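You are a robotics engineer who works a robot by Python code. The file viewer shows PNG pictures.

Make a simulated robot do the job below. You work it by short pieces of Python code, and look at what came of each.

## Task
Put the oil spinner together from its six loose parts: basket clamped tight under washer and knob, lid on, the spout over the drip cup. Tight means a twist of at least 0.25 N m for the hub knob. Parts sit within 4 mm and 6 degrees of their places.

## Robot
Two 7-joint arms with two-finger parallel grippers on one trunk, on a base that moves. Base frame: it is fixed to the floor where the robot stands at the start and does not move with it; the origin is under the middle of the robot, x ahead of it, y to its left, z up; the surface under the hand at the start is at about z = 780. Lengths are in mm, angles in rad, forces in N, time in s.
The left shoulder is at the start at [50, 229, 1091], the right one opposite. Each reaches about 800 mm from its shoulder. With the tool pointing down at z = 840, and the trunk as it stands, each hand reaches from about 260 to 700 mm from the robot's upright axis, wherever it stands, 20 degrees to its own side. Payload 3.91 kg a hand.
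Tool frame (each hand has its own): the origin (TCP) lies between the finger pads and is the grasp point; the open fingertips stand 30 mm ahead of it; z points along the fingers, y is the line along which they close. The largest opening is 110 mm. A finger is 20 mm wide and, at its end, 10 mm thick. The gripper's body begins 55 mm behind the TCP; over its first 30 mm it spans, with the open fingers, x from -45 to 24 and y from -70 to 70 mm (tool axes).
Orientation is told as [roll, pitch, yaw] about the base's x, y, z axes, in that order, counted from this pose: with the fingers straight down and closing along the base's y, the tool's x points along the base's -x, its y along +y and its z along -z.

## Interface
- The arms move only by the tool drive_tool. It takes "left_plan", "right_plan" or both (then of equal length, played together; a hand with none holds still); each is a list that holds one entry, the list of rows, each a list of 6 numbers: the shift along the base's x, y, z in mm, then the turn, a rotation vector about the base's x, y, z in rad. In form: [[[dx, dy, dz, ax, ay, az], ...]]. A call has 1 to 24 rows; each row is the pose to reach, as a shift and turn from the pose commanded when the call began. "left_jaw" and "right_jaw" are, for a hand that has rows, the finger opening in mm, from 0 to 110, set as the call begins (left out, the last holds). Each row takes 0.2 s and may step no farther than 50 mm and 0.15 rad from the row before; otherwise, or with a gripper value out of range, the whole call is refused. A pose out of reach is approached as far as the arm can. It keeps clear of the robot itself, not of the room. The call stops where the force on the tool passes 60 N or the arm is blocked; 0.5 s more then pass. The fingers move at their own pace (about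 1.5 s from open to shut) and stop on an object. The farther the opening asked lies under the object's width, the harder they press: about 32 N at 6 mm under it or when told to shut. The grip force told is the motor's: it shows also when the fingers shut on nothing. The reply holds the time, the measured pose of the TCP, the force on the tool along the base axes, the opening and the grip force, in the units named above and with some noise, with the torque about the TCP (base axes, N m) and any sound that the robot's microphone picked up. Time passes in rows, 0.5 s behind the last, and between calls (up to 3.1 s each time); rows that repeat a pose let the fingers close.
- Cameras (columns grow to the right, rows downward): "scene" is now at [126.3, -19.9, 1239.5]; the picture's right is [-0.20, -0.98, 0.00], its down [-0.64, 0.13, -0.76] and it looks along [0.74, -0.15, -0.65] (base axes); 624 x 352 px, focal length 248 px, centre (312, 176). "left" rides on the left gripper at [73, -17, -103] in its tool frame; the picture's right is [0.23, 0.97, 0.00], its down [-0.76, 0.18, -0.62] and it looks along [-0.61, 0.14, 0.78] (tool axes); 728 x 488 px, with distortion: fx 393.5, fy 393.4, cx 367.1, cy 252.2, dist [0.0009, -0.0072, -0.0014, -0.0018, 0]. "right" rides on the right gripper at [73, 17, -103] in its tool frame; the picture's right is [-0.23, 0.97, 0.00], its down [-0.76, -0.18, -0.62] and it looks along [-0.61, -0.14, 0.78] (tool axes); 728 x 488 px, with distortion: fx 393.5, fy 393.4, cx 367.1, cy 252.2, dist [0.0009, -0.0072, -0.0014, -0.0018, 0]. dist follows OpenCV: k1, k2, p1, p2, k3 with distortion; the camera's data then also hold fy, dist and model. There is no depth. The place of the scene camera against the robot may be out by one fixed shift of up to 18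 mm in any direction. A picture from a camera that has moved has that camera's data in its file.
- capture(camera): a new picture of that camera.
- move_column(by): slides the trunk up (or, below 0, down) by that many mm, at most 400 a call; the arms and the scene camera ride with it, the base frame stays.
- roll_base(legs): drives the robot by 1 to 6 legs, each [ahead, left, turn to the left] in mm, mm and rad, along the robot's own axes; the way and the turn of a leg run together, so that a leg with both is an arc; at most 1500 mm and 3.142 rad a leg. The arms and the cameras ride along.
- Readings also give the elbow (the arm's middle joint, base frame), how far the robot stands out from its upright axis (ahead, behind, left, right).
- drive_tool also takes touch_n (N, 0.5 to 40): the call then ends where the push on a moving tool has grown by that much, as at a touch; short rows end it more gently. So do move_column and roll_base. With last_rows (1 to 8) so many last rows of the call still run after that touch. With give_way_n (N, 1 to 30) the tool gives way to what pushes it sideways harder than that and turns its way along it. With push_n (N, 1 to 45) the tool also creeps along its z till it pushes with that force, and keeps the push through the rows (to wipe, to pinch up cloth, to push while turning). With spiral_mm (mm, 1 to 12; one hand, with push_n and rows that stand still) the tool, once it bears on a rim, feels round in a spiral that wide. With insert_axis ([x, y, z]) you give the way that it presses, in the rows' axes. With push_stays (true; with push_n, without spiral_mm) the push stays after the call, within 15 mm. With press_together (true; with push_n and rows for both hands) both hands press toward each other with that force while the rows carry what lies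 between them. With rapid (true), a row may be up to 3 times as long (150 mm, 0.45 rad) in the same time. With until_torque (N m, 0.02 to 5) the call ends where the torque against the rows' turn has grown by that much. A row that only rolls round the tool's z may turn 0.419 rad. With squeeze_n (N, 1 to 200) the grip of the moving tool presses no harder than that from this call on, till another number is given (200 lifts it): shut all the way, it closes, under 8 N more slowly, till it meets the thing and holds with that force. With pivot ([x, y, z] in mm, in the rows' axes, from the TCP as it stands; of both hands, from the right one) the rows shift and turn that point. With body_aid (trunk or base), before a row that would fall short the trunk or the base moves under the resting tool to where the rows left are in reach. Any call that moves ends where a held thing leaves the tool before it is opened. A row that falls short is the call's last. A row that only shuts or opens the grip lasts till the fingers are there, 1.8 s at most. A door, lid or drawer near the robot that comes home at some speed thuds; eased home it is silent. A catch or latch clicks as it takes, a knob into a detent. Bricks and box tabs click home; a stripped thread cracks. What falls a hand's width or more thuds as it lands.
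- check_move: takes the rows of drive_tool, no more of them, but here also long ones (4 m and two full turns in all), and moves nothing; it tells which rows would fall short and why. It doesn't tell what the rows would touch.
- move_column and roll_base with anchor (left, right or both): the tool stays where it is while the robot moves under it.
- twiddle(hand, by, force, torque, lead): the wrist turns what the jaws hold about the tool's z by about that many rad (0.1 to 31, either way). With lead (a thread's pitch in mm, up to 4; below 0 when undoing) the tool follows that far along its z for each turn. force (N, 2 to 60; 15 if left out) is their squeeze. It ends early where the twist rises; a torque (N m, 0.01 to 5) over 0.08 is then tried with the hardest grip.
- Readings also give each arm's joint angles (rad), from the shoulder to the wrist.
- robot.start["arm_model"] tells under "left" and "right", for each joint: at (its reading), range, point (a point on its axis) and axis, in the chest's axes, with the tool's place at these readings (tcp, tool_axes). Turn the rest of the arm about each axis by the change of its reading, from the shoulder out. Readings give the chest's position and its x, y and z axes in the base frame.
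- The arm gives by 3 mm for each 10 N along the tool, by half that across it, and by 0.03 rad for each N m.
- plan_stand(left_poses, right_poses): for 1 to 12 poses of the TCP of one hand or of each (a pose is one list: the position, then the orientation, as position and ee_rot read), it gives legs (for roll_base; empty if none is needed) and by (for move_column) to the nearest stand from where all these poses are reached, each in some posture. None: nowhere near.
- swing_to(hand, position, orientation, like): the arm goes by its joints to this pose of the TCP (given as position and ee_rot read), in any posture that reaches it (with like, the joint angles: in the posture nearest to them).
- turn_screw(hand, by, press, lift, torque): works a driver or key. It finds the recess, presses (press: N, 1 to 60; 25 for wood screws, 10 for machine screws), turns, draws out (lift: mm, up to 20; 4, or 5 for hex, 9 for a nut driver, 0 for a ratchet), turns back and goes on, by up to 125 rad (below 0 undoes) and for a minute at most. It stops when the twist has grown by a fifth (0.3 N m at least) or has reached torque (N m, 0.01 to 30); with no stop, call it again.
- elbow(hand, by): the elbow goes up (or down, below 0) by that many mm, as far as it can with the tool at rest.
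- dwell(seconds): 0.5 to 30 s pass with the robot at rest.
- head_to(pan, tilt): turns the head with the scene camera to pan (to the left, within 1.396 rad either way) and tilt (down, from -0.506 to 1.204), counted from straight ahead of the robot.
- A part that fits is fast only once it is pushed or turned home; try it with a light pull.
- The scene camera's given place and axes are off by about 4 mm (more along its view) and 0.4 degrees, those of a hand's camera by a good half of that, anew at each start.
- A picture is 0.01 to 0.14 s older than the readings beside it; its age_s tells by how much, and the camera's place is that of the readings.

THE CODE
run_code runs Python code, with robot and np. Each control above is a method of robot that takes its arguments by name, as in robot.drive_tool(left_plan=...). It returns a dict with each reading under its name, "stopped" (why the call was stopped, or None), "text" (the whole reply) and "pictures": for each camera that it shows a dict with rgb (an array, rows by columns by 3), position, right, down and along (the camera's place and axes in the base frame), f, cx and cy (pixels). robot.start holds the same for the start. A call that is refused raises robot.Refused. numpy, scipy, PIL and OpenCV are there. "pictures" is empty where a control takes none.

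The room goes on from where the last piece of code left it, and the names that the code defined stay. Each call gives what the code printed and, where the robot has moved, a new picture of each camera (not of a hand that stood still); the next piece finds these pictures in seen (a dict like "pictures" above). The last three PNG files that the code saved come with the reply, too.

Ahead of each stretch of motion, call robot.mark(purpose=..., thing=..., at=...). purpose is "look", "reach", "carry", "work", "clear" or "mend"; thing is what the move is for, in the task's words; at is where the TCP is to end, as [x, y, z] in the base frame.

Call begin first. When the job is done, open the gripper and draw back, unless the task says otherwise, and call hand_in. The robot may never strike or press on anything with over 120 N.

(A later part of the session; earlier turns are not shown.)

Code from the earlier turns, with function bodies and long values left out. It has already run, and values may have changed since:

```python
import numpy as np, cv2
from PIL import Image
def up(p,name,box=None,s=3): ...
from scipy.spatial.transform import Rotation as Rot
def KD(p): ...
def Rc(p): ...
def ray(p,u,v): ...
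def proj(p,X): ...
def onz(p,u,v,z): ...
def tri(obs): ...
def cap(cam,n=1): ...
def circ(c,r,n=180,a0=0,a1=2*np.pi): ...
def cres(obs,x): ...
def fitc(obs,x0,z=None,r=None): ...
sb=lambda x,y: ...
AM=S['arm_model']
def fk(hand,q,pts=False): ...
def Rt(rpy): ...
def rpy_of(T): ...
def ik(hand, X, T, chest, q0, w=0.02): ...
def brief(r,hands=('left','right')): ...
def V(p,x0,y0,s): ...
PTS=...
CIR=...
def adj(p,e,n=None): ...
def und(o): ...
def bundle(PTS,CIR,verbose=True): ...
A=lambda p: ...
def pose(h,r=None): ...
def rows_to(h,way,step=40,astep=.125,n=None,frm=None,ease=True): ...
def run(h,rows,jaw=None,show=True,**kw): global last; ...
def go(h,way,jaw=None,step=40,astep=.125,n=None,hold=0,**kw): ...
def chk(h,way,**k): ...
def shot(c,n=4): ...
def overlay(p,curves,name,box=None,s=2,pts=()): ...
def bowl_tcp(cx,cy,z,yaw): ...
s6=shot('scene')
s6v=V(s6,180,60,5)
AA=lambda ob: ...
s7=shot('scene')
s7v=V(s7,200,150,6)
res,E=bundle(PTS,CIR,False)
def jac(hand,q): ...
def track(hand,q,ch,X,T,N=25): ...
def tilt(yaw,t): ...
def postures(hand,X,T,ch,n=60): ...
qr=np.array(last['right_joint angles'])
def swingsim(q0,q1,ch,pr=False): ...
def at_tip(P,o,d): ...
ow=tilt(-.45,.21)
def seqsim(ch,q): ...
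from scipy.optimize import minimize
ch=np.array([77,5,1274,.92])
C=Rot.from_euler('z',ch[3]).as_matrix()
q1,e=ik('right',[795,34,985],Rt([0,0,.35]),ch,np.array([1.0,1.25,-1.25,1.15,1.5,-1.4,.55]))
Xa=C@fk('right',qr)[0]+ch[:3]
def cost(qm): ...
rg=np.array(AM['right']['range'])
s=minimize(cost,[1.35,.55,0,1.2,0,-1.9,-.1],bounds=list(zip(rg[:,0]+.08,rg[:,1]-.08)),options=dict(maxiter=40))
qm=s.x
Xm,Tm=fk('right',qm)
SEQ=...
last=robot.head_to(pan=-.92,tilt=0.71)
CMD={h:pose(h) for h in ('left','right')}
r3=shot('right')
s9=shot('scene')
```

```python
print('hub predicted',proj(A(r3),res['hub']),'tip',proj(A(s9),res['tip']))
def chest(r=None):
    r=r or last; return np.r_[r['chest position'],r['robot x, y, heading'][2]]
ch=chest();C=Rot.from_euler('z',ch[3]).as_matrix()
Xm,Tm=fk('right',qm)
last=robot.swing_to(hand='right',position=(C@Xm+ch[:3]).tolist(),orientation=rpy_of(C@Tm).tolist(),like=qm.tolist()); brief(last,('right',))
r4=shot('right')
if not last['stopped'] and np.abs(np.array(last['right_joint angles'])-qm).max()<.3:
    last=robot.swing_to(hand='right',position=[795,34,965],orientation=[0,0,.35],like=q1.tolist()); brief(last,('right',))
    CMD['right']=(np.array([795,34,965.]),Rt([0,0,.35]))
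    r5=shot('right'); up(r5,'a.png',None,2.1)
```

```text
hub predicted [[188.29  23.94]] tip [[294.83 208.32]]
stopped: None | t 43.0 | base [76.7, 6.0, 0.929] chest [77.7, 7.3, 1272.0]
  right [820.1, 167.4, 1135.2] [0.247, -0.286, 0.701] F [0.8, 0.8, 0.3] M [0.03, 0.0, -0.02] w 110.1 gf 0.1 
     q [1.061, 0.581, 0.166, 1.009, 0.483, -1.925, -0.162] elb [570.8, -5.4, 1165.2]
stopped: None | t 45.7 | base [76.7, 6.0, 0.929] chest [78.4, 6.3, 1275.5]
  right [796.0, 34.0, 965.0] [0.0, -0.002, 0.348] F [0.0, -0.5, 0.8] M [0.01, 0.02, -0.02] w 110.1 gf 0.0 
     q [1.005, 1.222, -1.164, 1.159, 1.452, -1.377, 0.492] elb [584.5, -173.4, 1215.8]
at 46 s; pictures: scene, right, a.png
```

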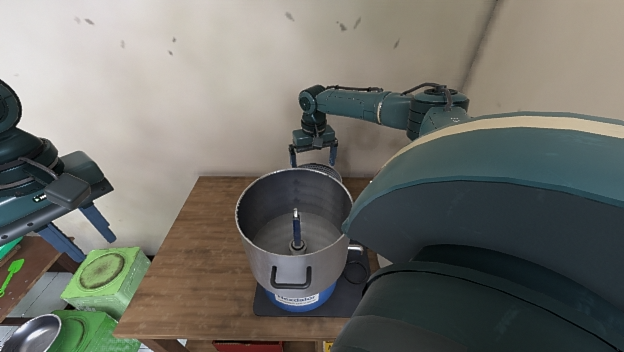

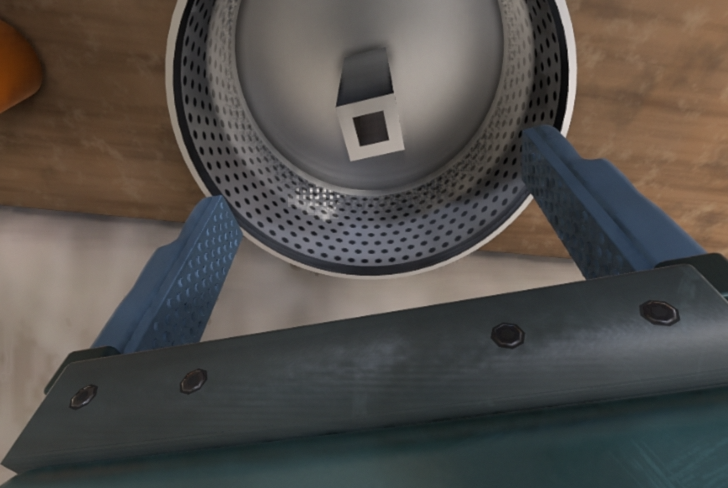

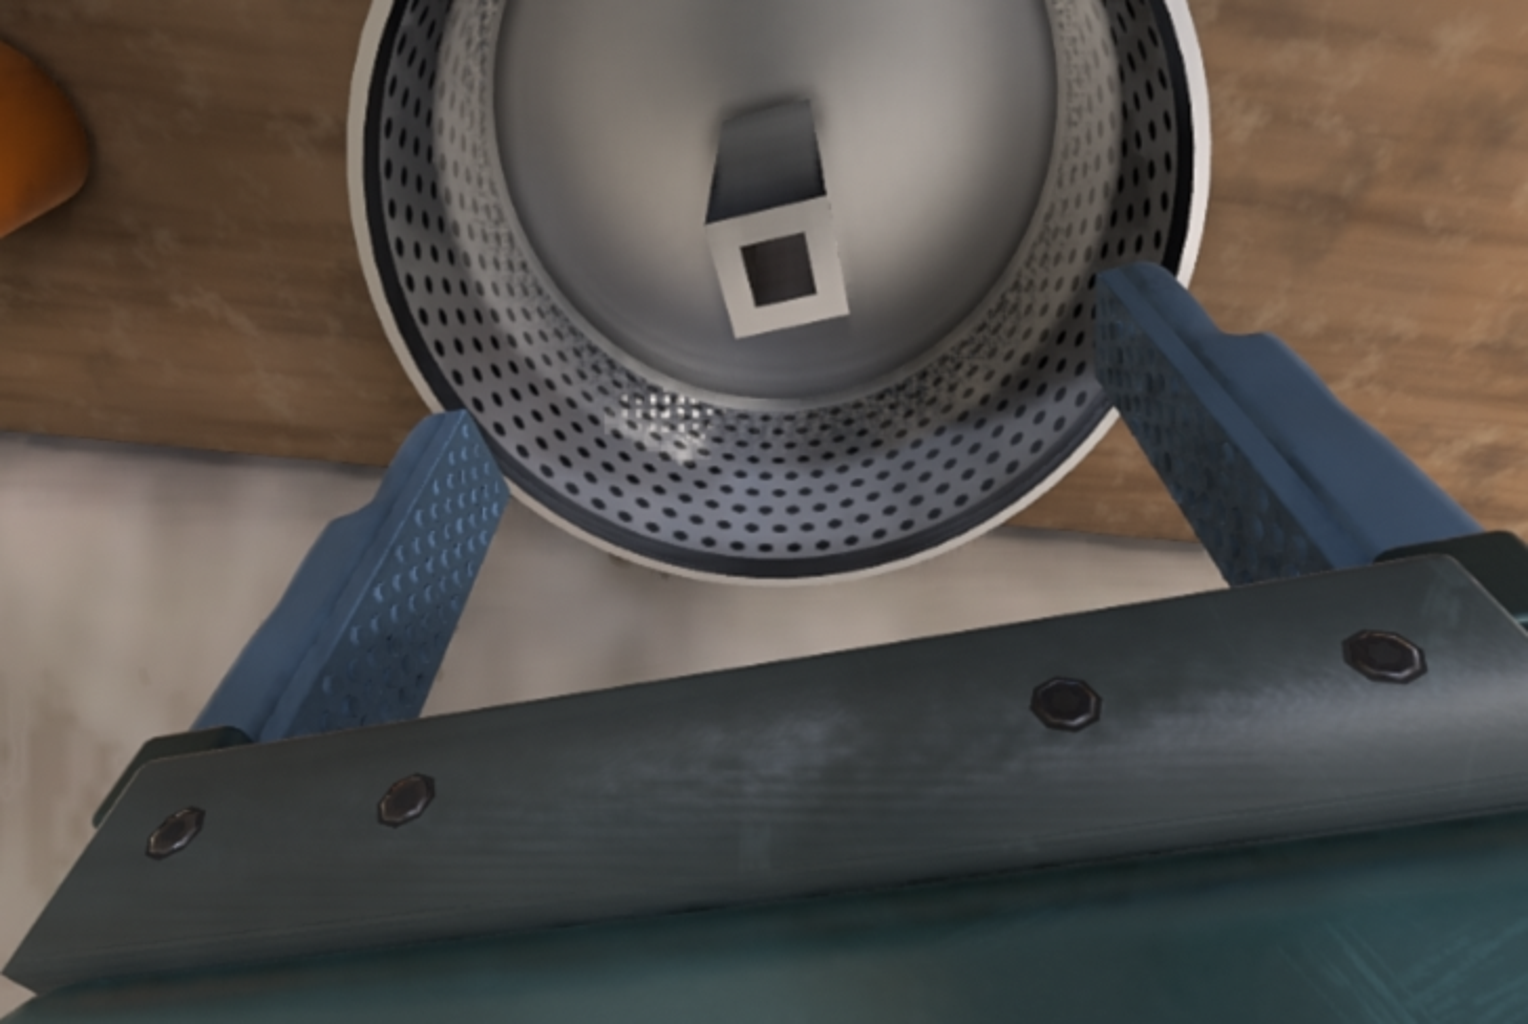

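```python
r5v=V(r5,0,0,2.1)
hc=[(705,225),(828,195),(849,315),(736,338)]; hi=[(740,247),(805,231),(817,294),(755,307)]
for k,q in zip(['h1','h2','h3','h4'],hc):PTS[k].append(r5v(*q))
PTS['hub']+= [r5v(779.3,270.5),(r3,187.3,25.3)]
CIR['basket'][1].extend([r5v(*q) for q in [(380,5),(355,150),(380,300),(435,405),(530,505),(640,562),(780,582),(900,563),(1020,505),(1105,420),(1185,275),(1202,150),(1180,10)]])
res,E=bundle(PTS,CIR,False)
print(E['right'][:3],np.degrees(E['right'][3:]))
for k in ['tip','hub','h1','h2','h3','h4','basket']:print(k,res[k])
def square(p,pts,z):
    Q=np.array([onz(A(p),*q[1:],z) for q in pts]);D=np.roll(Q,-1,0)-Q
    print(Q.mean(0),np.linalg.norm(D,axis=1),(np.degrees(np.arctan2(D[:,1],D[:,0]))+45)%90-45)
square(r5,[r5v(*q) for q in hc],res['hub'][2]);square(r5,[r5v(*q) for q in hi],res['hub'][2])
X,T=pose('right')
print(proj(A(r5),[X+T@np.array([sx*10,sy*55.05,30]) for sy in(-1,1) for sx in(1,-1)])*2.1+1)
```

```text
[-1.73 -0.4   2.81] [ 0.23 -0.06 -0.01]
tip [ 538.83   68.43 1034.35]
hub [794.05  34.11 880.02]
h1 [786.59  16.39 877.85]
h2 [776.78  42.54 878.58]
h3 [803.05  51.94 879.26]
h4 [811.56  25.68 880.72]
basket [794.56  34.02 886.38  90.15]
[794.63  34.23 880.02] [27.79 28.31 27.72 27.77] [20.22 19.36 19.11 19.5 ]
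[794.52  34.15 880.02] [15.02 14.99 14.91 14.62] [20.63 18.99 19.21 19.39]
[[ 471.61  410.01]
 [ 517.63  496.58]
 [1096.33  275.7 ]
 [1094.9   382.42]]
at 46 s; pictures: none, as the robot has not moved
```

```python
go('right',[([794,34.2,872],[0,0,.342])],jaw=50,step=25)
r6=shot('right')
run('right',np.zeros((1,6)),jaw=0)
r7=shot('right')
Image.fromarray(np.hstack([r6['rgb'][120:340,240:500],r7['rgb'][120:340,240:500]])).resize((1560,660),Image.BICUBIC).save('a.png')
```

```text
stopped: None | t 47.3 | base [76.7, 6.0, 0.929] chest [78.4, 6.3, 1275.5]
  right [793.2, 34.6, 870.4] [0.002, 0.005, 0.341] F [0.6, -0.6, 0.3] M [0.02, -0.02, 0.02] w 50.2 gf 0.0 
     q [0.864, 1.079, -1.173, 0.956, 1.449, -1.196, 0.424] elb [577.3, -144.8, 1170.9]
  extra: ["right joints allow a turn about the tool's z of: [2.443, -3.316]"]
  cmd [794.   34.2 872. ] [0.0, 0.0, 0.342]
stopped: None | t 48.0 | base [76.7, 6.0, 0.929] chest [78.6, 6.4, 1275.5]
  right [794.9, 33.8, 872.2] [0.001, 0.005, 0.341] F [1.6, 0.9, 0.4] M [-0.05, -0.02, 0.02] w 27.8 gf 31.6 
     q [0.866, 1.079, -1.173, 0.955, 1.449, -1.197, 0.422] elb [577.3, -144.8, 1170.9]
  extra: ['left_mean force: [0.22, -0.11, 0.01]', 'right_mean force: [-0.07, -0.08, 0.21]', "right joints allow a turn about the tool's z of: [2.443, -3.316]"]
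  cmd [794.   34.2 872. ] [0.0, 0.0, 0.342]
at 48 s; pictures: scene, right, a.png
```

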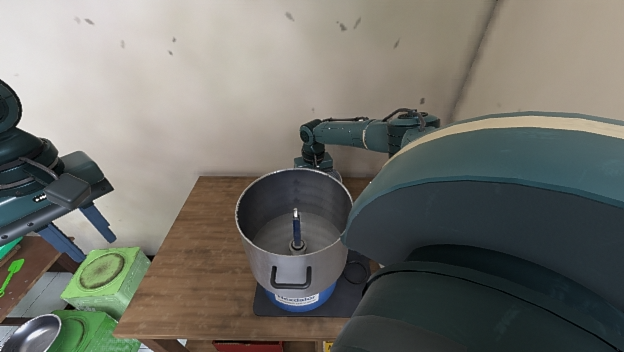

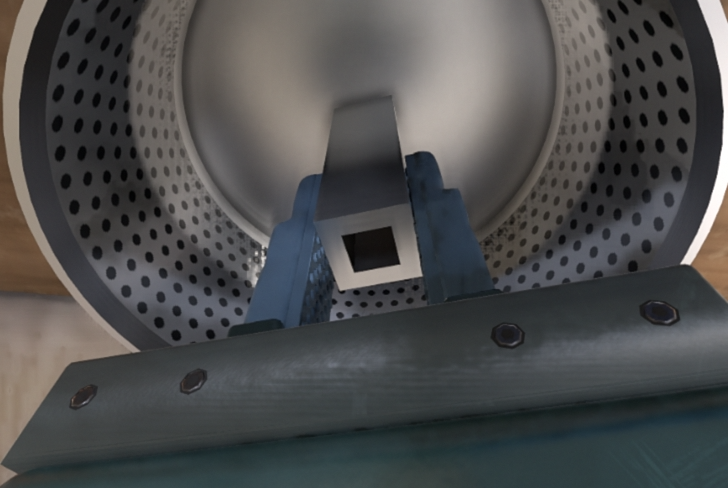

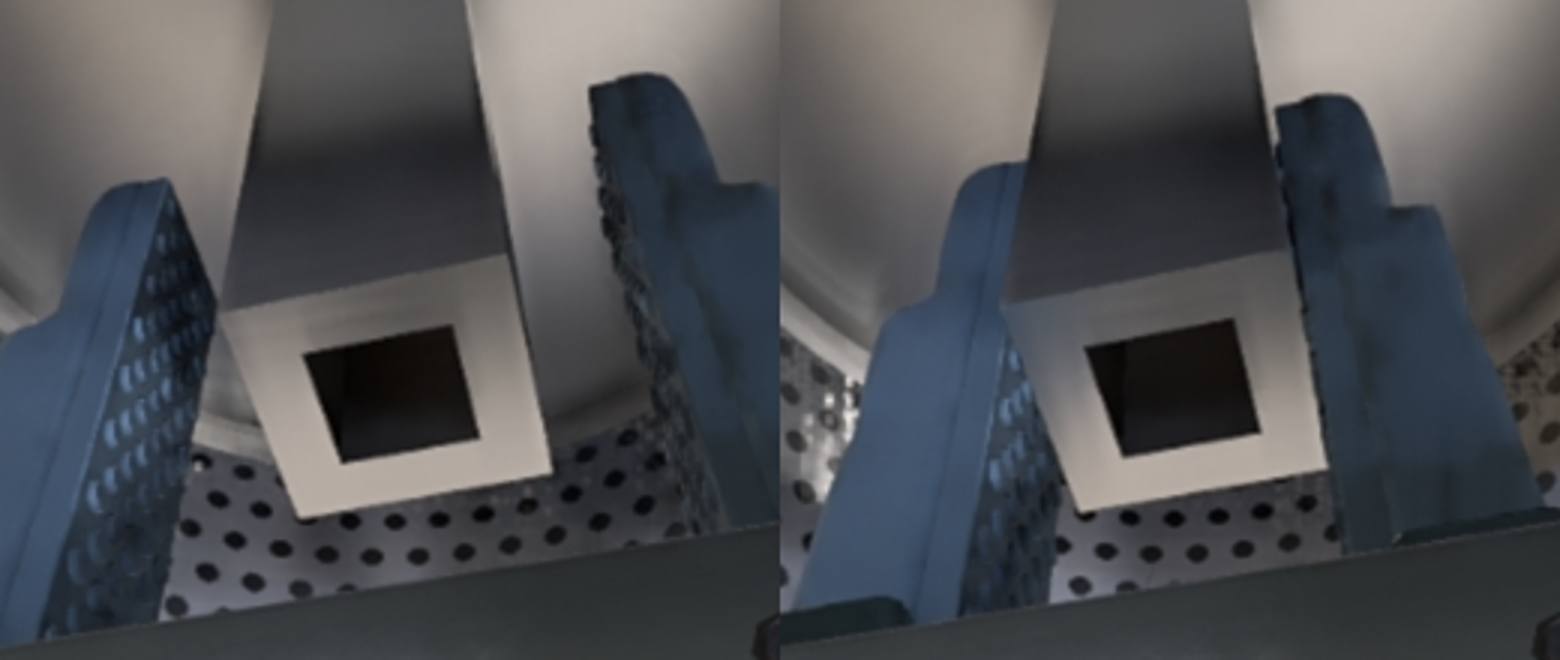

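```python
r7v=V(r7,240-260,120,3)
def intool(p,obs,model):
    a=A(p);K,D=KD(a);ok,rv,tv=cv2.solvePnP(np.array(model,float),np.array([o[1:] for o in obs],float),K,D)
    Rw=Rc(a).T@cv2.Rodrigues(rv)[0];tw=a['position']+Rc(a).T@tv.ravel()
    X,T=pose(p['cam'],p['reading']);return tw,Rot.from_matrix(Rw).as_euler('xyz'),T.T@(tw-X)
sqm=lambda h:[[-h,-h,0],[-h,h,0],[h,h,0],[h,-h,0]]
print(intool(r7,[r7v(*q) for q in [(1000,306),(1288,248),(1329,468),(1080,513),(1084,348),(1233,317),(1262,433),(1122,459)]],sqm(14)+sqm(7.5)))
print('handle',tri(AA([s6v(430,812),])+[(A(s6),)+s6v(430,812)[1:]]) if 0 else '')
o,d=ray(A(s7),*s7v(475,728)[1:]); Hr=o+d*(539-110-o[0])/d[0]; print(Hr,onz(A(s7),*s7v(470,846)[1:],Hr[2]))
way=[([806,24,960],[0,0,.342]),([806,20,1110],[0,0,.3]),([730,35,1168],[0,0,.2]),([539,68,1166],[0,0,.024])]
chk('right',way)
print(rows_to('right',way)[:,:3]+CMD['right'][0])
```

```text
(array([796.17,  35.56, 878.62]), array([-0.01, -0.01,  0.34]), array([-1.76,  1.24, -6.43]))
handle 
[ 429.     70.12 1005.79] [ 394.99   68.04 1005.79]
15 every row is in reach
[[ 797.3    31.63  889.24]
 [ 802.98   27.23  921.97]
 [ 806.     23.95  961.1 ]
 [ 806.     22.37 1000.49]
 [ 806.     21.14 1039.89]
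 [ 806.     20.28 1079.31]
 [ 804.21   20.36 1118.49]
 [ 778.82   25.47 1147.62]
 [ 744.59   32.22 1165.57]
 [ 706.08   39.42 1167.99]
 [ 667.28   46.39 1167.91]
 [ 628.44   53.15 1167.64]
 [ 589.57   59.71 1167.12]
 [ 556.51   65.16 1166.45]
 [ 539.     68.   1166.  ]]
at 48 s; pictures: scene
```

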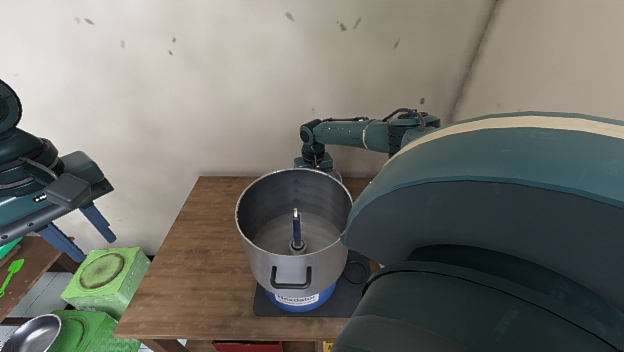

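```python
robot.mark(purpose='carry',thing='basket',at=[538,68,1006])
way[-1]=([538,68.2,1163],[0,0.003,.024])
go('right',way,step=36)
r8=shot('right'); s10=shot('scene',8)
up(s10,'a.png',(215,70,395,300),5)
```

```text
stopped: None | t 51.9 | base [76.7, 6.0, 0.929] chest [77.4, 7.1, 1273.3]
  right [537.5, 67.5, 1160.7] [0.003, 0.003, 0.024] F [1.0, 0.4, -3.7] M [-0.01, 0.01, 0.0] w 27.8 gf 32.0 
     q [1.314, 1.414, -0.997, 2.236, 1.742, -1.843, 1.744] elb [571.4, -219.4, 1269.5]
  extra: ["right joints allow a turn about the tool's z of: [1.222, -4.712]"]
  cmd [ 538.    68.2 1163. ] [0.0, 0.003, 0.024]
at 52 s; pictures: scene, right, a.png
```

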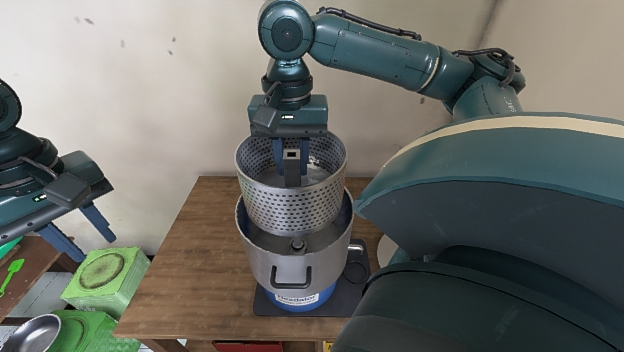

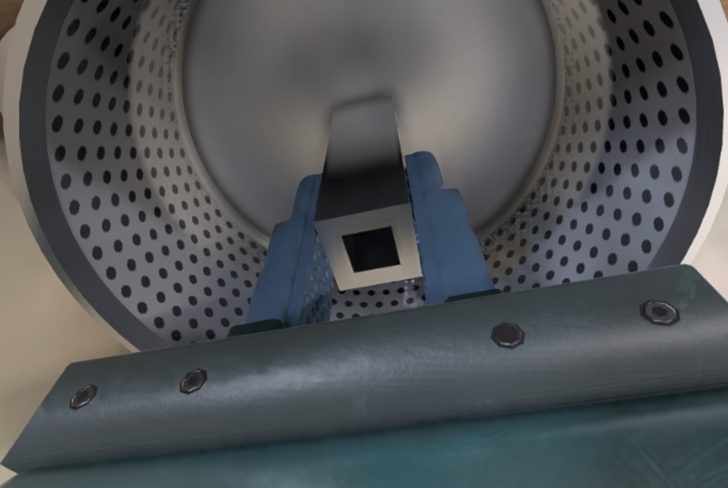

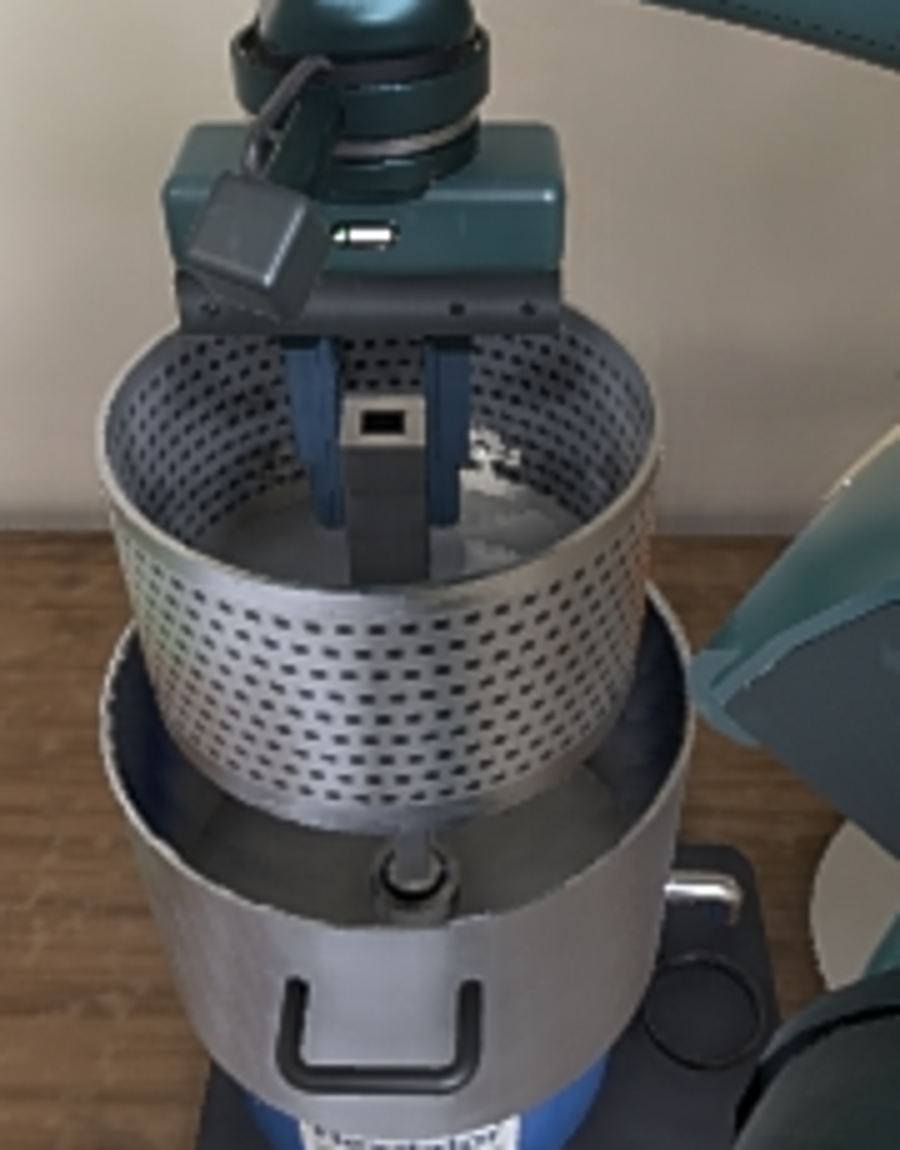

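```python
s10v=V(s10,215,70,5)
print('hub top',onz(A(s10),*s10v(382,420)[1:],1168.5),'collar',onz(A(s10),*s10v(415,868)[1:],913.5))
print('rim',fitc(AA([s10v(*q) for q in [(130,630),(105,710),(135,815),(200,875),(300,916),(400,927),(500,912),(600,868),(670,790),(690,650),(655,590)]]),[539,68,1047,114],z=1047.5))
print('basket',fitc(AA([s10v(*q) for q in [(170,332),(115,390),(103,450),(150,525),(250,575),(380,591),(510,568),(610,510),(657,425),(630,350),(570,303)]]),[539,68,1175,90],z=1175))
```

```text
hub top [ 540.79   69.37 1168.5 ] collar [538.77  67.31 913.5 ]
rim (array([ 540.47,   66.98, 1047.5 ,  115.68]), 0.34217123141639033)
basket (array([ 541.92,   68.61, 1175.  ,   90.83]), 0.20872844047012368)
at 52 s; pictures: none, as the robot has not moved
```

```python
go('right',[([537.8,67.9,1140],[-0.001,0.003,.024]),([537.8,67.9,998],[-0.001,0.003,.024])],n=24,touch_n=5)
r9=shot('right'); s11=shot('scene',6)
up(s11,'a.png',(215,100,395,300),5)
```

```text
stopped: stopped in row 18 (right hand): the force on the tool changed by as much as was asked; the commanded pose now lies on the row's line, as far along as the tool got | t 57.4 | base [76.7, 6.0, 0.929] chest [77.1, 7.1, 1273.5]
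  right [537.7, 67.3, 1047.4] [0.003, 0.006, 0.021] F [-3.0, 0.8, -4.5] M [-0.03, 0.11, 0.0] w 27.8 gf 32.6 
     q [1.049, 1.457, -1.161, 2.267, 1.463, -1.52, 1.709] elb [568.4, -231.7, 1251.8]
  extra: ["right joints allow a turn about the tool's z of: [1.222, -4.712]", "stopped in row 18 (right hand): the force on the tool changed by as much as was asked; the commanded pose now lies on the row's line, as far along as the tool got"]
  cmd [ 537.7   67.3 1047.4] [0.003, 0.006, 0.021]
at 57 s; pictures: scene, right, a.png
```

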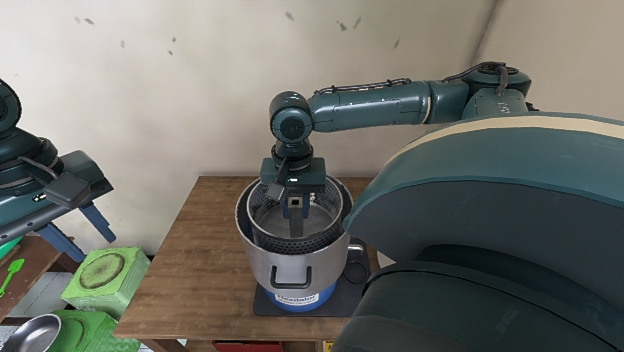

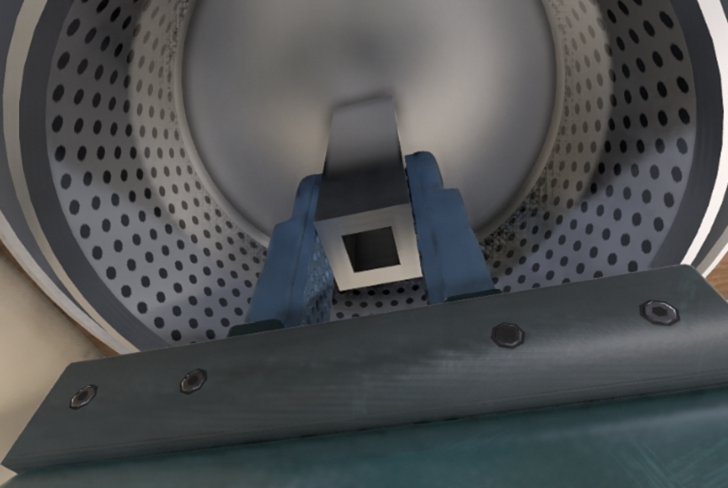

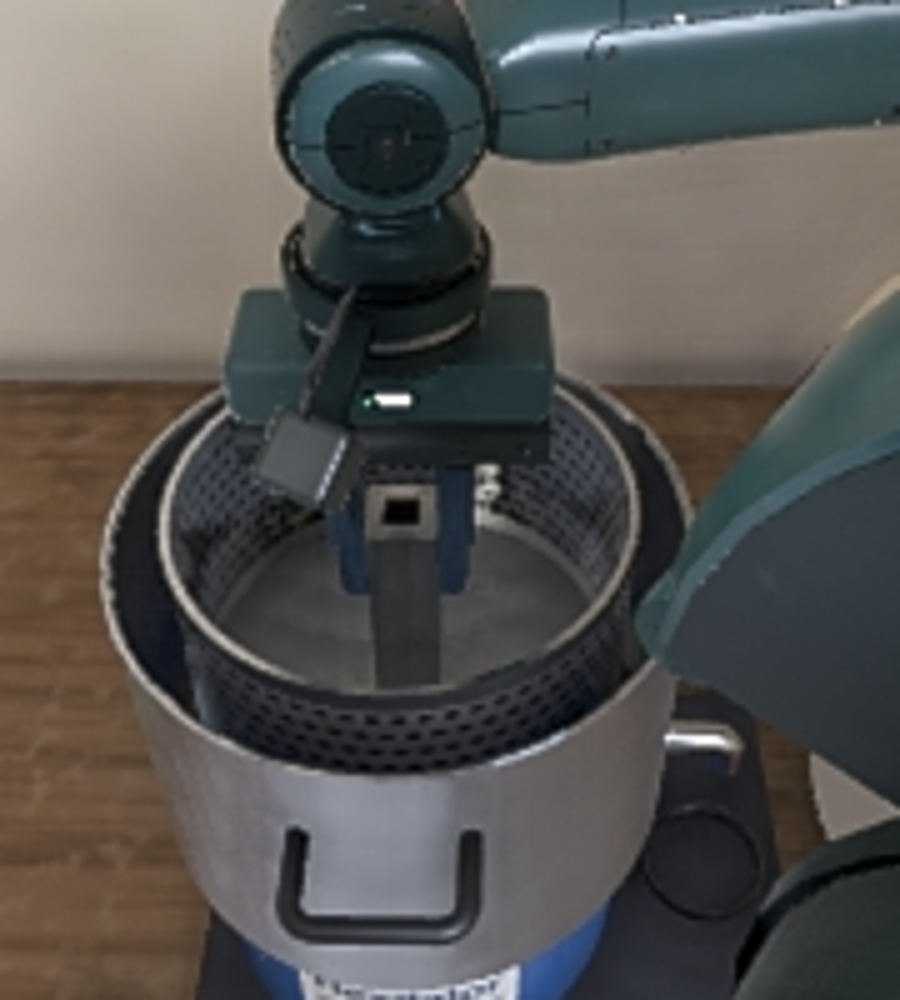

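```python
zs=np.linspace(-3,-48,12)
run('right',[[-1.0,.3,z,-.002,-.001,0] for z in zs],touch_n=7)
r10=shot('right')
up(r10,'a.png',(270,160,470,340),6)
```

```text
stopped: stopped in row 12 (right hand): the force on the tool changed by as much as was asked; the commanded pose now lies on the row's line, as far along as the tool got | t 60.3 | base [76.7, 6.0, 0.929] chest [77.1, 7.0, 1273.4]
  right [536.1, 69.0, 1009.9] [-0.005, 0.0, 0.021] F [0.4, -0.3, -3.0] M [0.02, 0.02, 0.0] w 27.8 gf 31.6 
     q [0.969, 1.428, -1.213, 2.241, 1.361, -1.442, 1.721] elb [570.9, -225.6, 1243.0]
  extra: ["right joints allow a turn about the tool's z of: [1.222, -4.712]", "stopped in row 12 (right hand): the force on the tool changed by as much as was asked; the commanded pose now lies on the row's line, as far along as the tool got"]
  cmd [ 536.1   69.  1009.9] [-0.005, 0.0, 0.021]
at 60 s; pictures: scene, right, a.png
```

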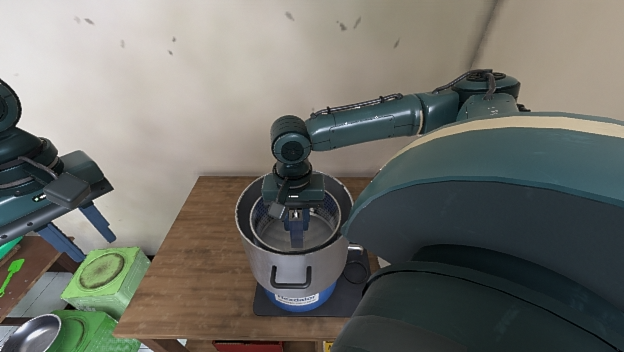

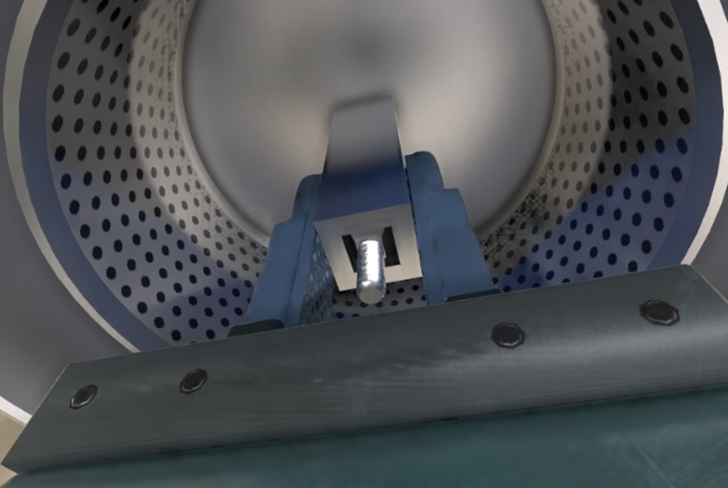

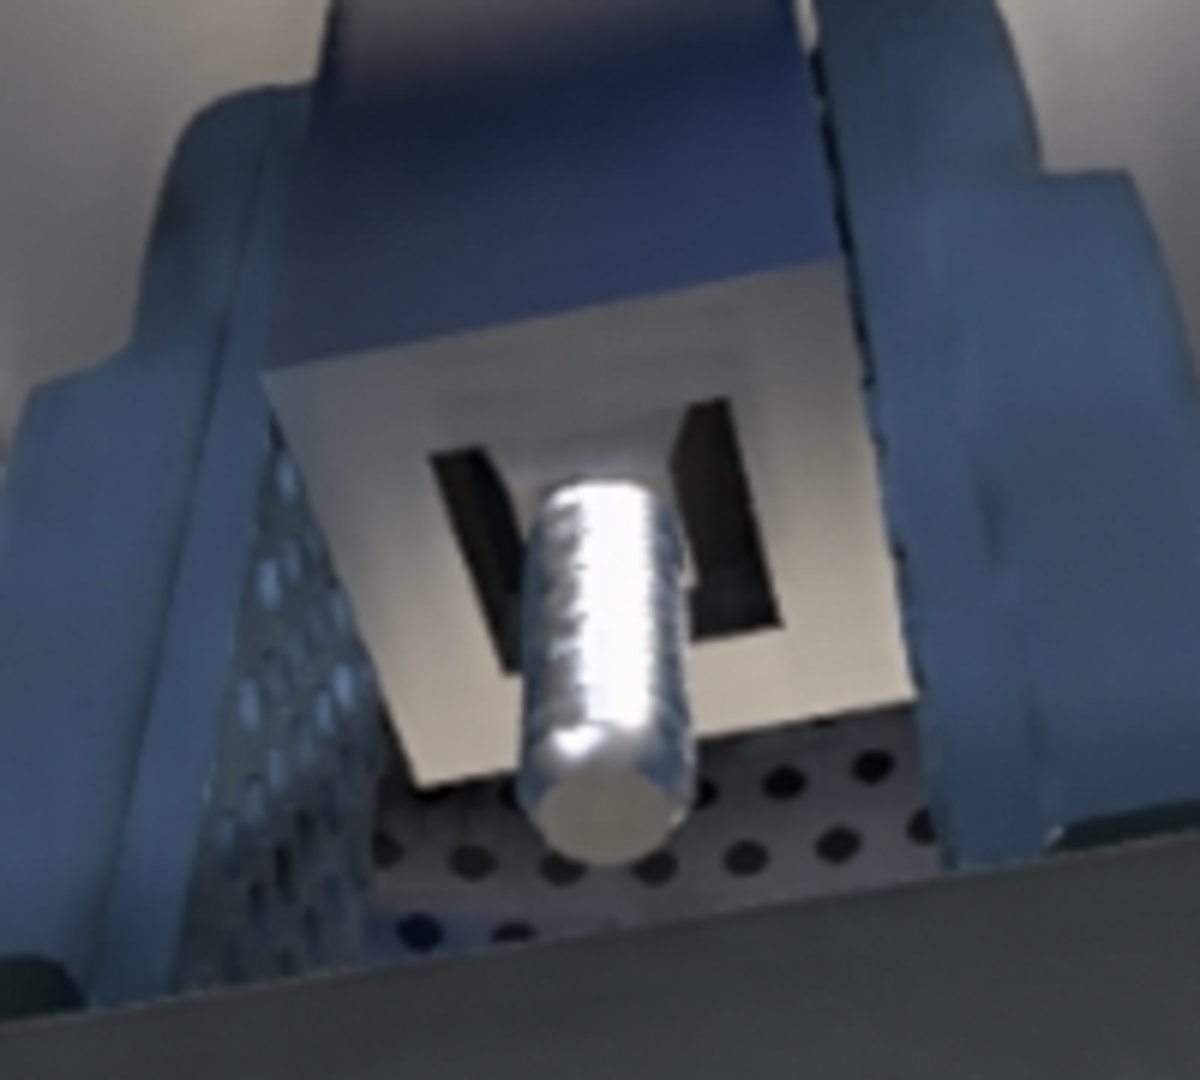

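```python
robot.mark(purpose='clear',thing='basket',at=[537,68,1100])
run('right',np.zeros((1,6)),jaw=62)
r11=shot('right')
go('right',[([537,68,1100],[0,0,0])])
r12=shot('right'); s12=shot('scene',6)
up(r11,'a.png',(270,160,470,340),5); up(r12,'b.png',(290,70,450,200),7)
ow=tilt(-.35,.14)
ch=chest();q=np.array(last['right_joint angles'])
for X,o in [([700,-60,1115],tilt(-.15,.05)),(at_tip([868,-303,1030],ow,27),ow),('t',1100),(at_tip([868,-303,783],ow,27),ow)]:
    if isinstance(X,str): ch[2]=o;continue
    q,lg=track('right',q,ch,X,Rt(o));print(X,lg[:,0].max(),lg[-1,1:4],lg[:,2].min(),q)
```

```text
stopped: None | t 61.0 | base [76.7, 6.0, 0.929] chest [77.1, 7.1, 1273.5]
  right [536.1, 69.2, 1010.1] [-0.006, 0.003, 0.02] F [-0.1, -0.5, -0.2] M [0.02, 0.01, 0.02] w 61.9 gf 0.0 
     q [0.969, 1.428, -1.211, 2.241, 1.361, -1.442, 1.721] elb [570.9, -225.6, 1243.0]
  extra: ['left_mean force: [0.27, 0.0, -0.12]', 'right_mean force: [-0.04, 0.16, -0.56]', "right joints allow a turn about the tool's z of: [1.222, -4.712]"]
  cmd [ 536.1   69.  1009.9] [-0.005, 0.0, 0.021]
stopped: None | t 62.3 | base [76.7, 6.0, 0.929] chest [77.1, 7.1, 1273.4]
  right [535.8, 66.5, 1096.6] [0.002, 0.002, 0.008] F [0.7, -0.7, -0.1] M [0.0, 0.03, 0.0] w 61.9 gf 0.0 
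     q [1.124, 1.459, -1.045, 2.281, 1.588, -1.66, 1.733] elb [566.5, -233.6, 1261.1]
  extra: ["right joints allow a turn about the tool's z of: [1.222, -4.712]"]
  cmd [ 537.   68. 1100.] [0.0, 0.0, -0.0]
[700, -60, 1115] 1.6961032384385506e-08 [ 515.   -302.65 1302.09] -302.65138646417114 [ 1.1   1.77 -1.08  1.84  1.62 -1.55  1.16]
[ 864.46 -301.71 1056.74] 1.501901223785922e-05 [ 541.32 -273.07 1277.77] -316.26581852514397 [ 1.07  1.63 -1.29  0.71  1.71 -1.32  0.36]
[ 864.46 -301.71  809.74] 1.2797557573449687e-07 [ 553.76 -253.85 1082.88] -272.6558040636831 [ 0.93  1.53 -1.47  0.61  1.97 -1.12  0.29]
at 62 s; pictures: scene, right, a.png, b.png
```

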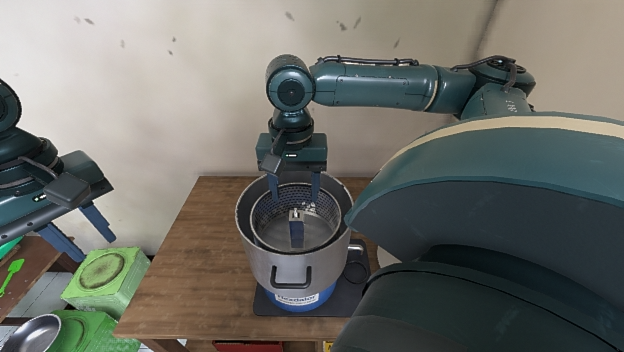

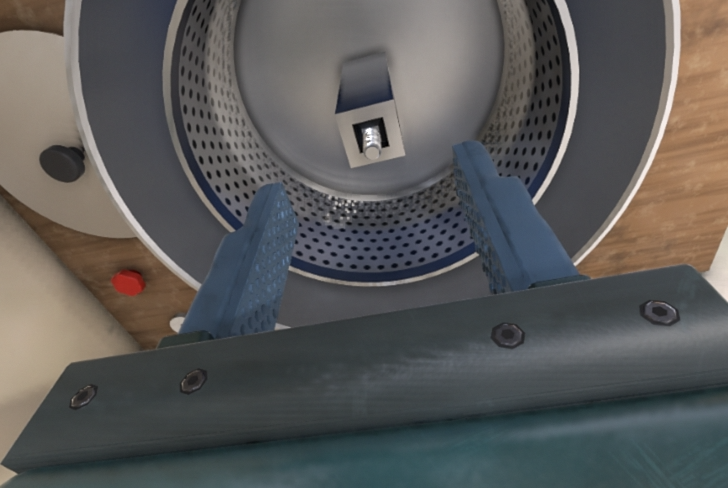

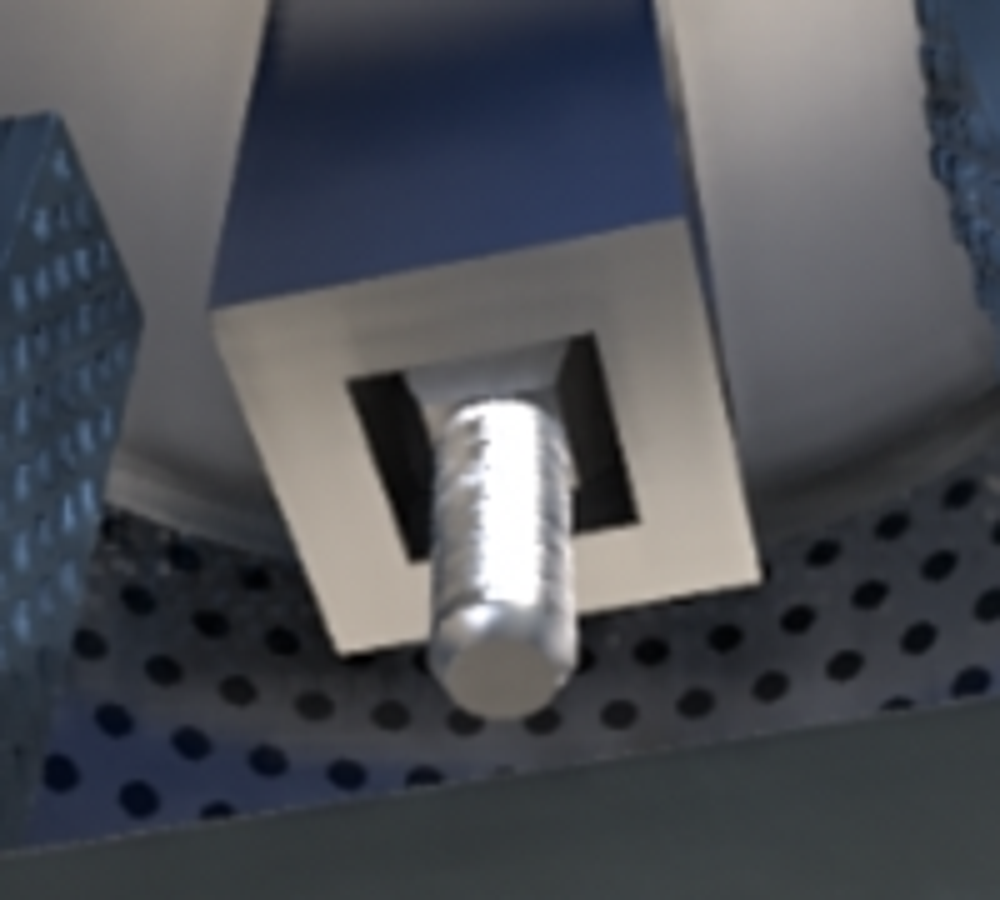

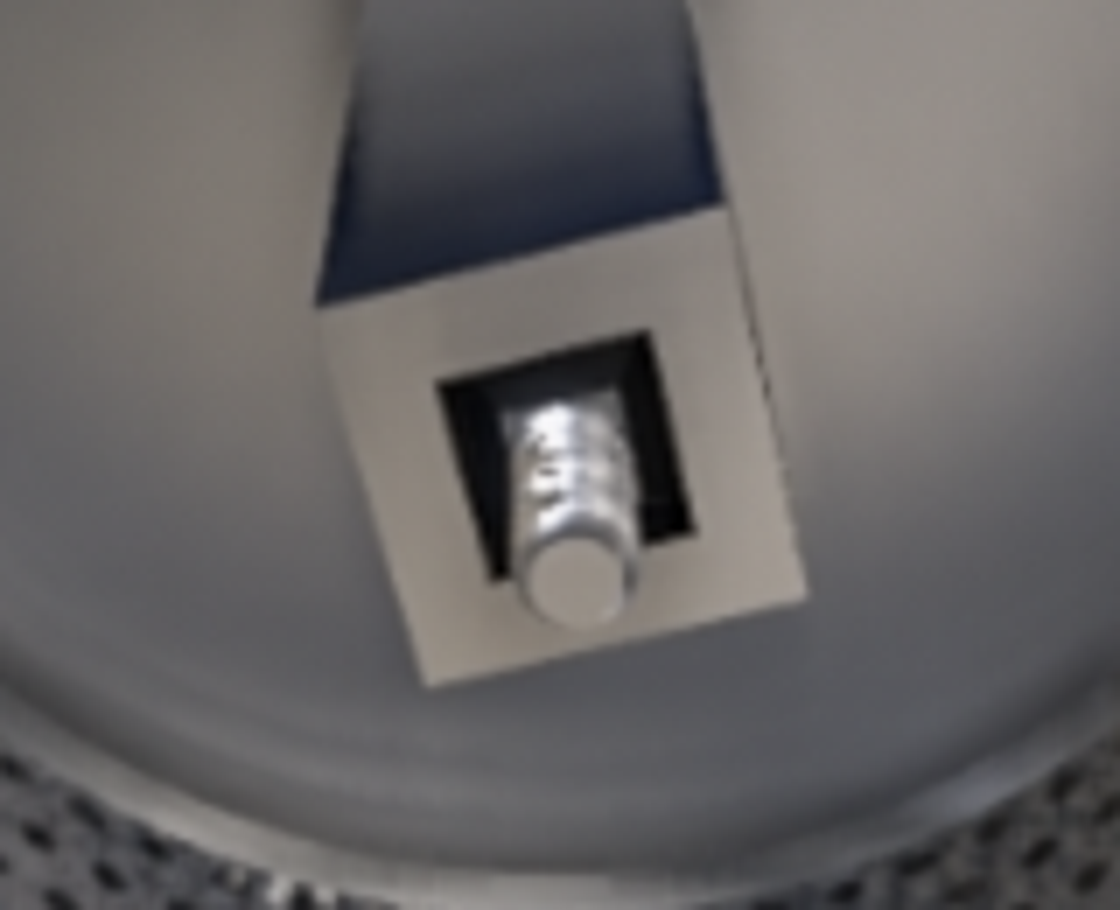

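```python
CMD['right']=pose('right')
way=[([740,-40,1112],tilt(-.15,.05)),(at_tip([866,-302,1030],ow,27),ow)]
chk('right',way)
robot.mark(purpose='reach',thing='washer',at=[864,-302,810])
go('right',way)
r13=shot('right')
last=robot.move_column(by=-172); brief(last)
CMD={h:pose(h) for h in ('left','right')}
r14=shot('right')
up(r14,'a.png',None,2.1)
```

```text
15 every row is in reach
stopped: None | t 65.8 | base [76.7, 6.0, 0.929] chest [77.1, 7.0, 1273.6]
  right [863.1, -300.2, 1057.3] [0.002, -0.138, -0.358] F [-0.1, 0.9, -1.0] M [-0.02, 0.02, -0.01] w 61.9 gf 0.0 
     q [1.04, 1.642, -1.272, 0.73, 1.721, -1.316, 0.377] elb [539.5, -270.8, 1279.9]
  extra: ["right joints allow a turn about the tool's z of: [2.618, -3.316]"]
  cmd [ 862.46 -300.71 1056.74] [-0.0, -0.14, -0.35]
stopped: None | t 68.3 | base [76.7, 6.0, 0.929] chest [77.8, 6.5, 1101.9]
  left [402.0, 344.6, 959.8] [0.004, -0.002, 0.935] F [0.6, 0.4, -0.2] M [-0.01, 0.01, -0.01] w 27.8 gf 0.0 
     q [1.744, 0.037, -1.651, 1.316, 1.754, -1.548, 1.276] elb [113.9, 425.7, 1149.8]
  right [863.5, -300.7, 887.1] [0.002, -0.139, -0.358] F [0.1, 0.7, 0.3] M [-0.03, 0.01, 0.02] w 61.9 gf 0.1 
     q [1.07, 1.644, -1.293, 0.731, 1.71, -1.319, 0.379] elb [540.3, -275.7, 1107.8]
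at 68 s; pictures: scene, right, left, a.png
```

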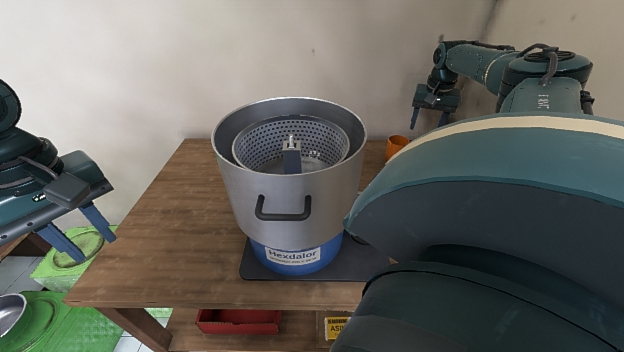

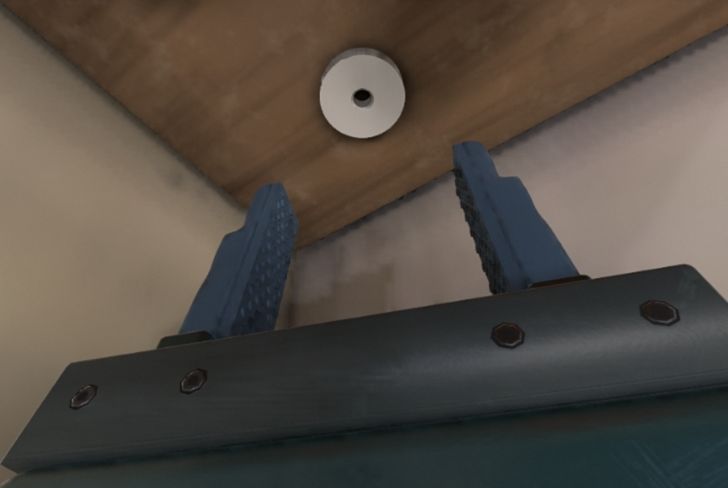

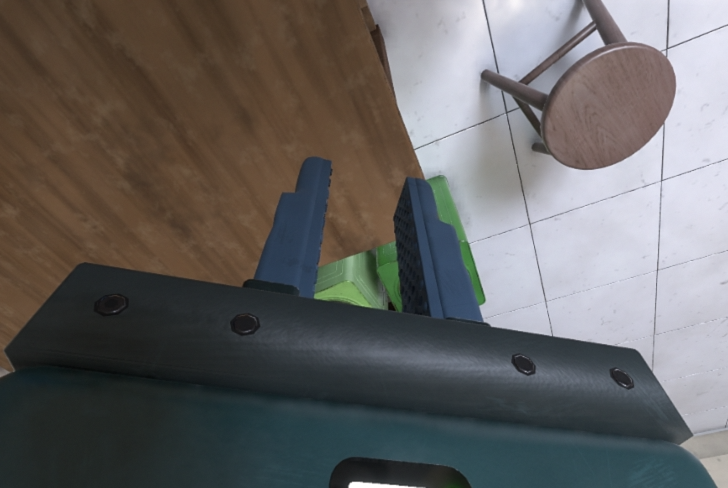

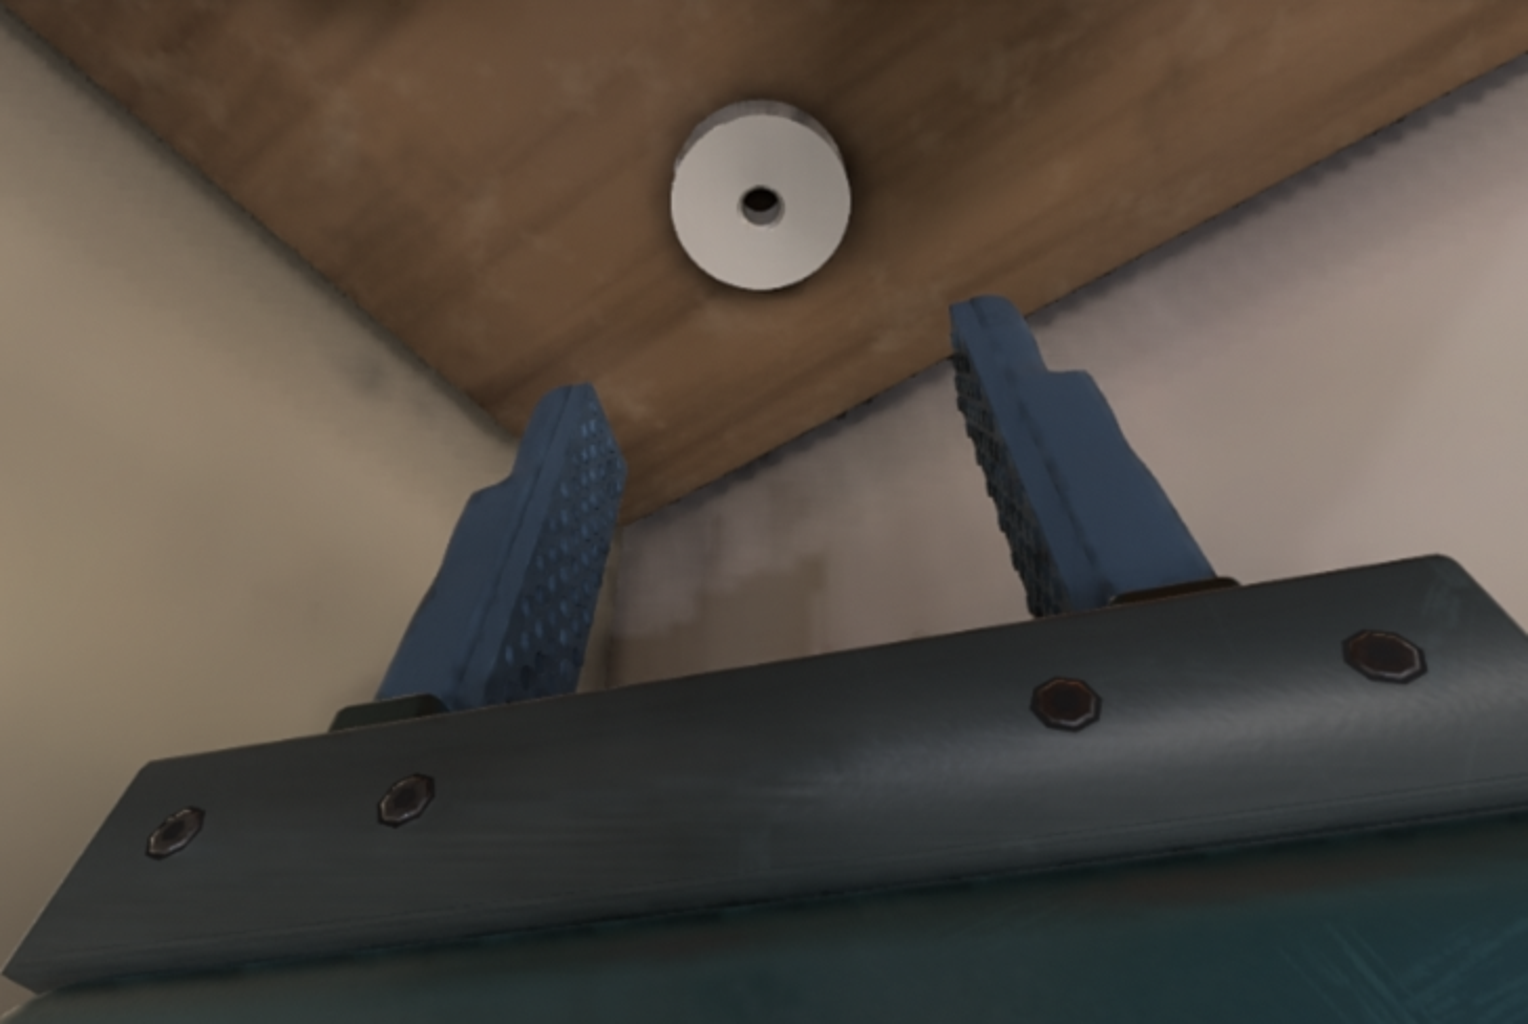

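```python
r14v=V(r14,0,0,2.1); r11v=V(r11,270,160,5); r12v=V(r12,290,70,7); r6v=V(r6,240,120,3)
PTS['washer'].append(r14v(761.5,206.5))
PTS['tip']+=[r11v(504,679),r12v(578,583)]
for k,q in zip(['h1','h2','h3','h4'],[(219,312),(508,253),(552,473),(300,519)]):PTS[k].append(r6v(*q))
for k,a,b in zip(['g1','g2','g3','g4'],[(210,308),(685,215),(762,580),(341,657)],[(316,308),(727,205),(807,597),(426,688)]):PTS[k]=[r11v(*a),r12v(*b)]
PTS['knob'].append((r12,127,283))
res,E=bundle(PTS,CIR,False)
print(E['right'][:3],np.degrees(E['right'][3:]))
for k in ['tip','hub','g1','g2','g3','g4','washer','knob']:print(k,res[k])
wo=[r14v(*q) for q in [(671,202),(697,140),(760,113),(825,140),(850,200),(825,264),(762,290),(697,265)]]
print(fitc(AA(wo),[868,-303,786,22],z=res['washer'][2]),fitc(AA(wo),[868,-303,786,22],r=22))
print(fitc(AA([r14v(*q) for q in [(739,206),(761,185),(784,206),(762,228)]]),[868,-303,786,5],z=res['washer'][2]))
up(r14,'a.png',(300,30,430,160),8)
```

```text
[-1.47 -0.77  2.03] [ 0.32 -0.05  0.01]
tip [ 538.83   68.38 1034.54]
hub [793.96  34.33 880.45]
g1 [ 524.53   53.84 1015.29]
g2 [ 523.91   81.82 1015.22]
g3 [ 552.39   82.67 1015.06]
g4 [ 553.02   54.29 1015.72]
washer [ 866.42 -301.43  787.58]
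knob [ 758.27 -323.34  801.54]
(array([ 866.8 , -301.8 ,  787.58,   21.4 ]), 0.28047771218938927) (array([ 868.99, -303.12,  782.2 ,   22.  ]), 0.2804788758466809)
(array([ 866.48, -301.43,  787.58,    5.29]), 0.09026892765829758)
at 68 s; pictures: a.png
```

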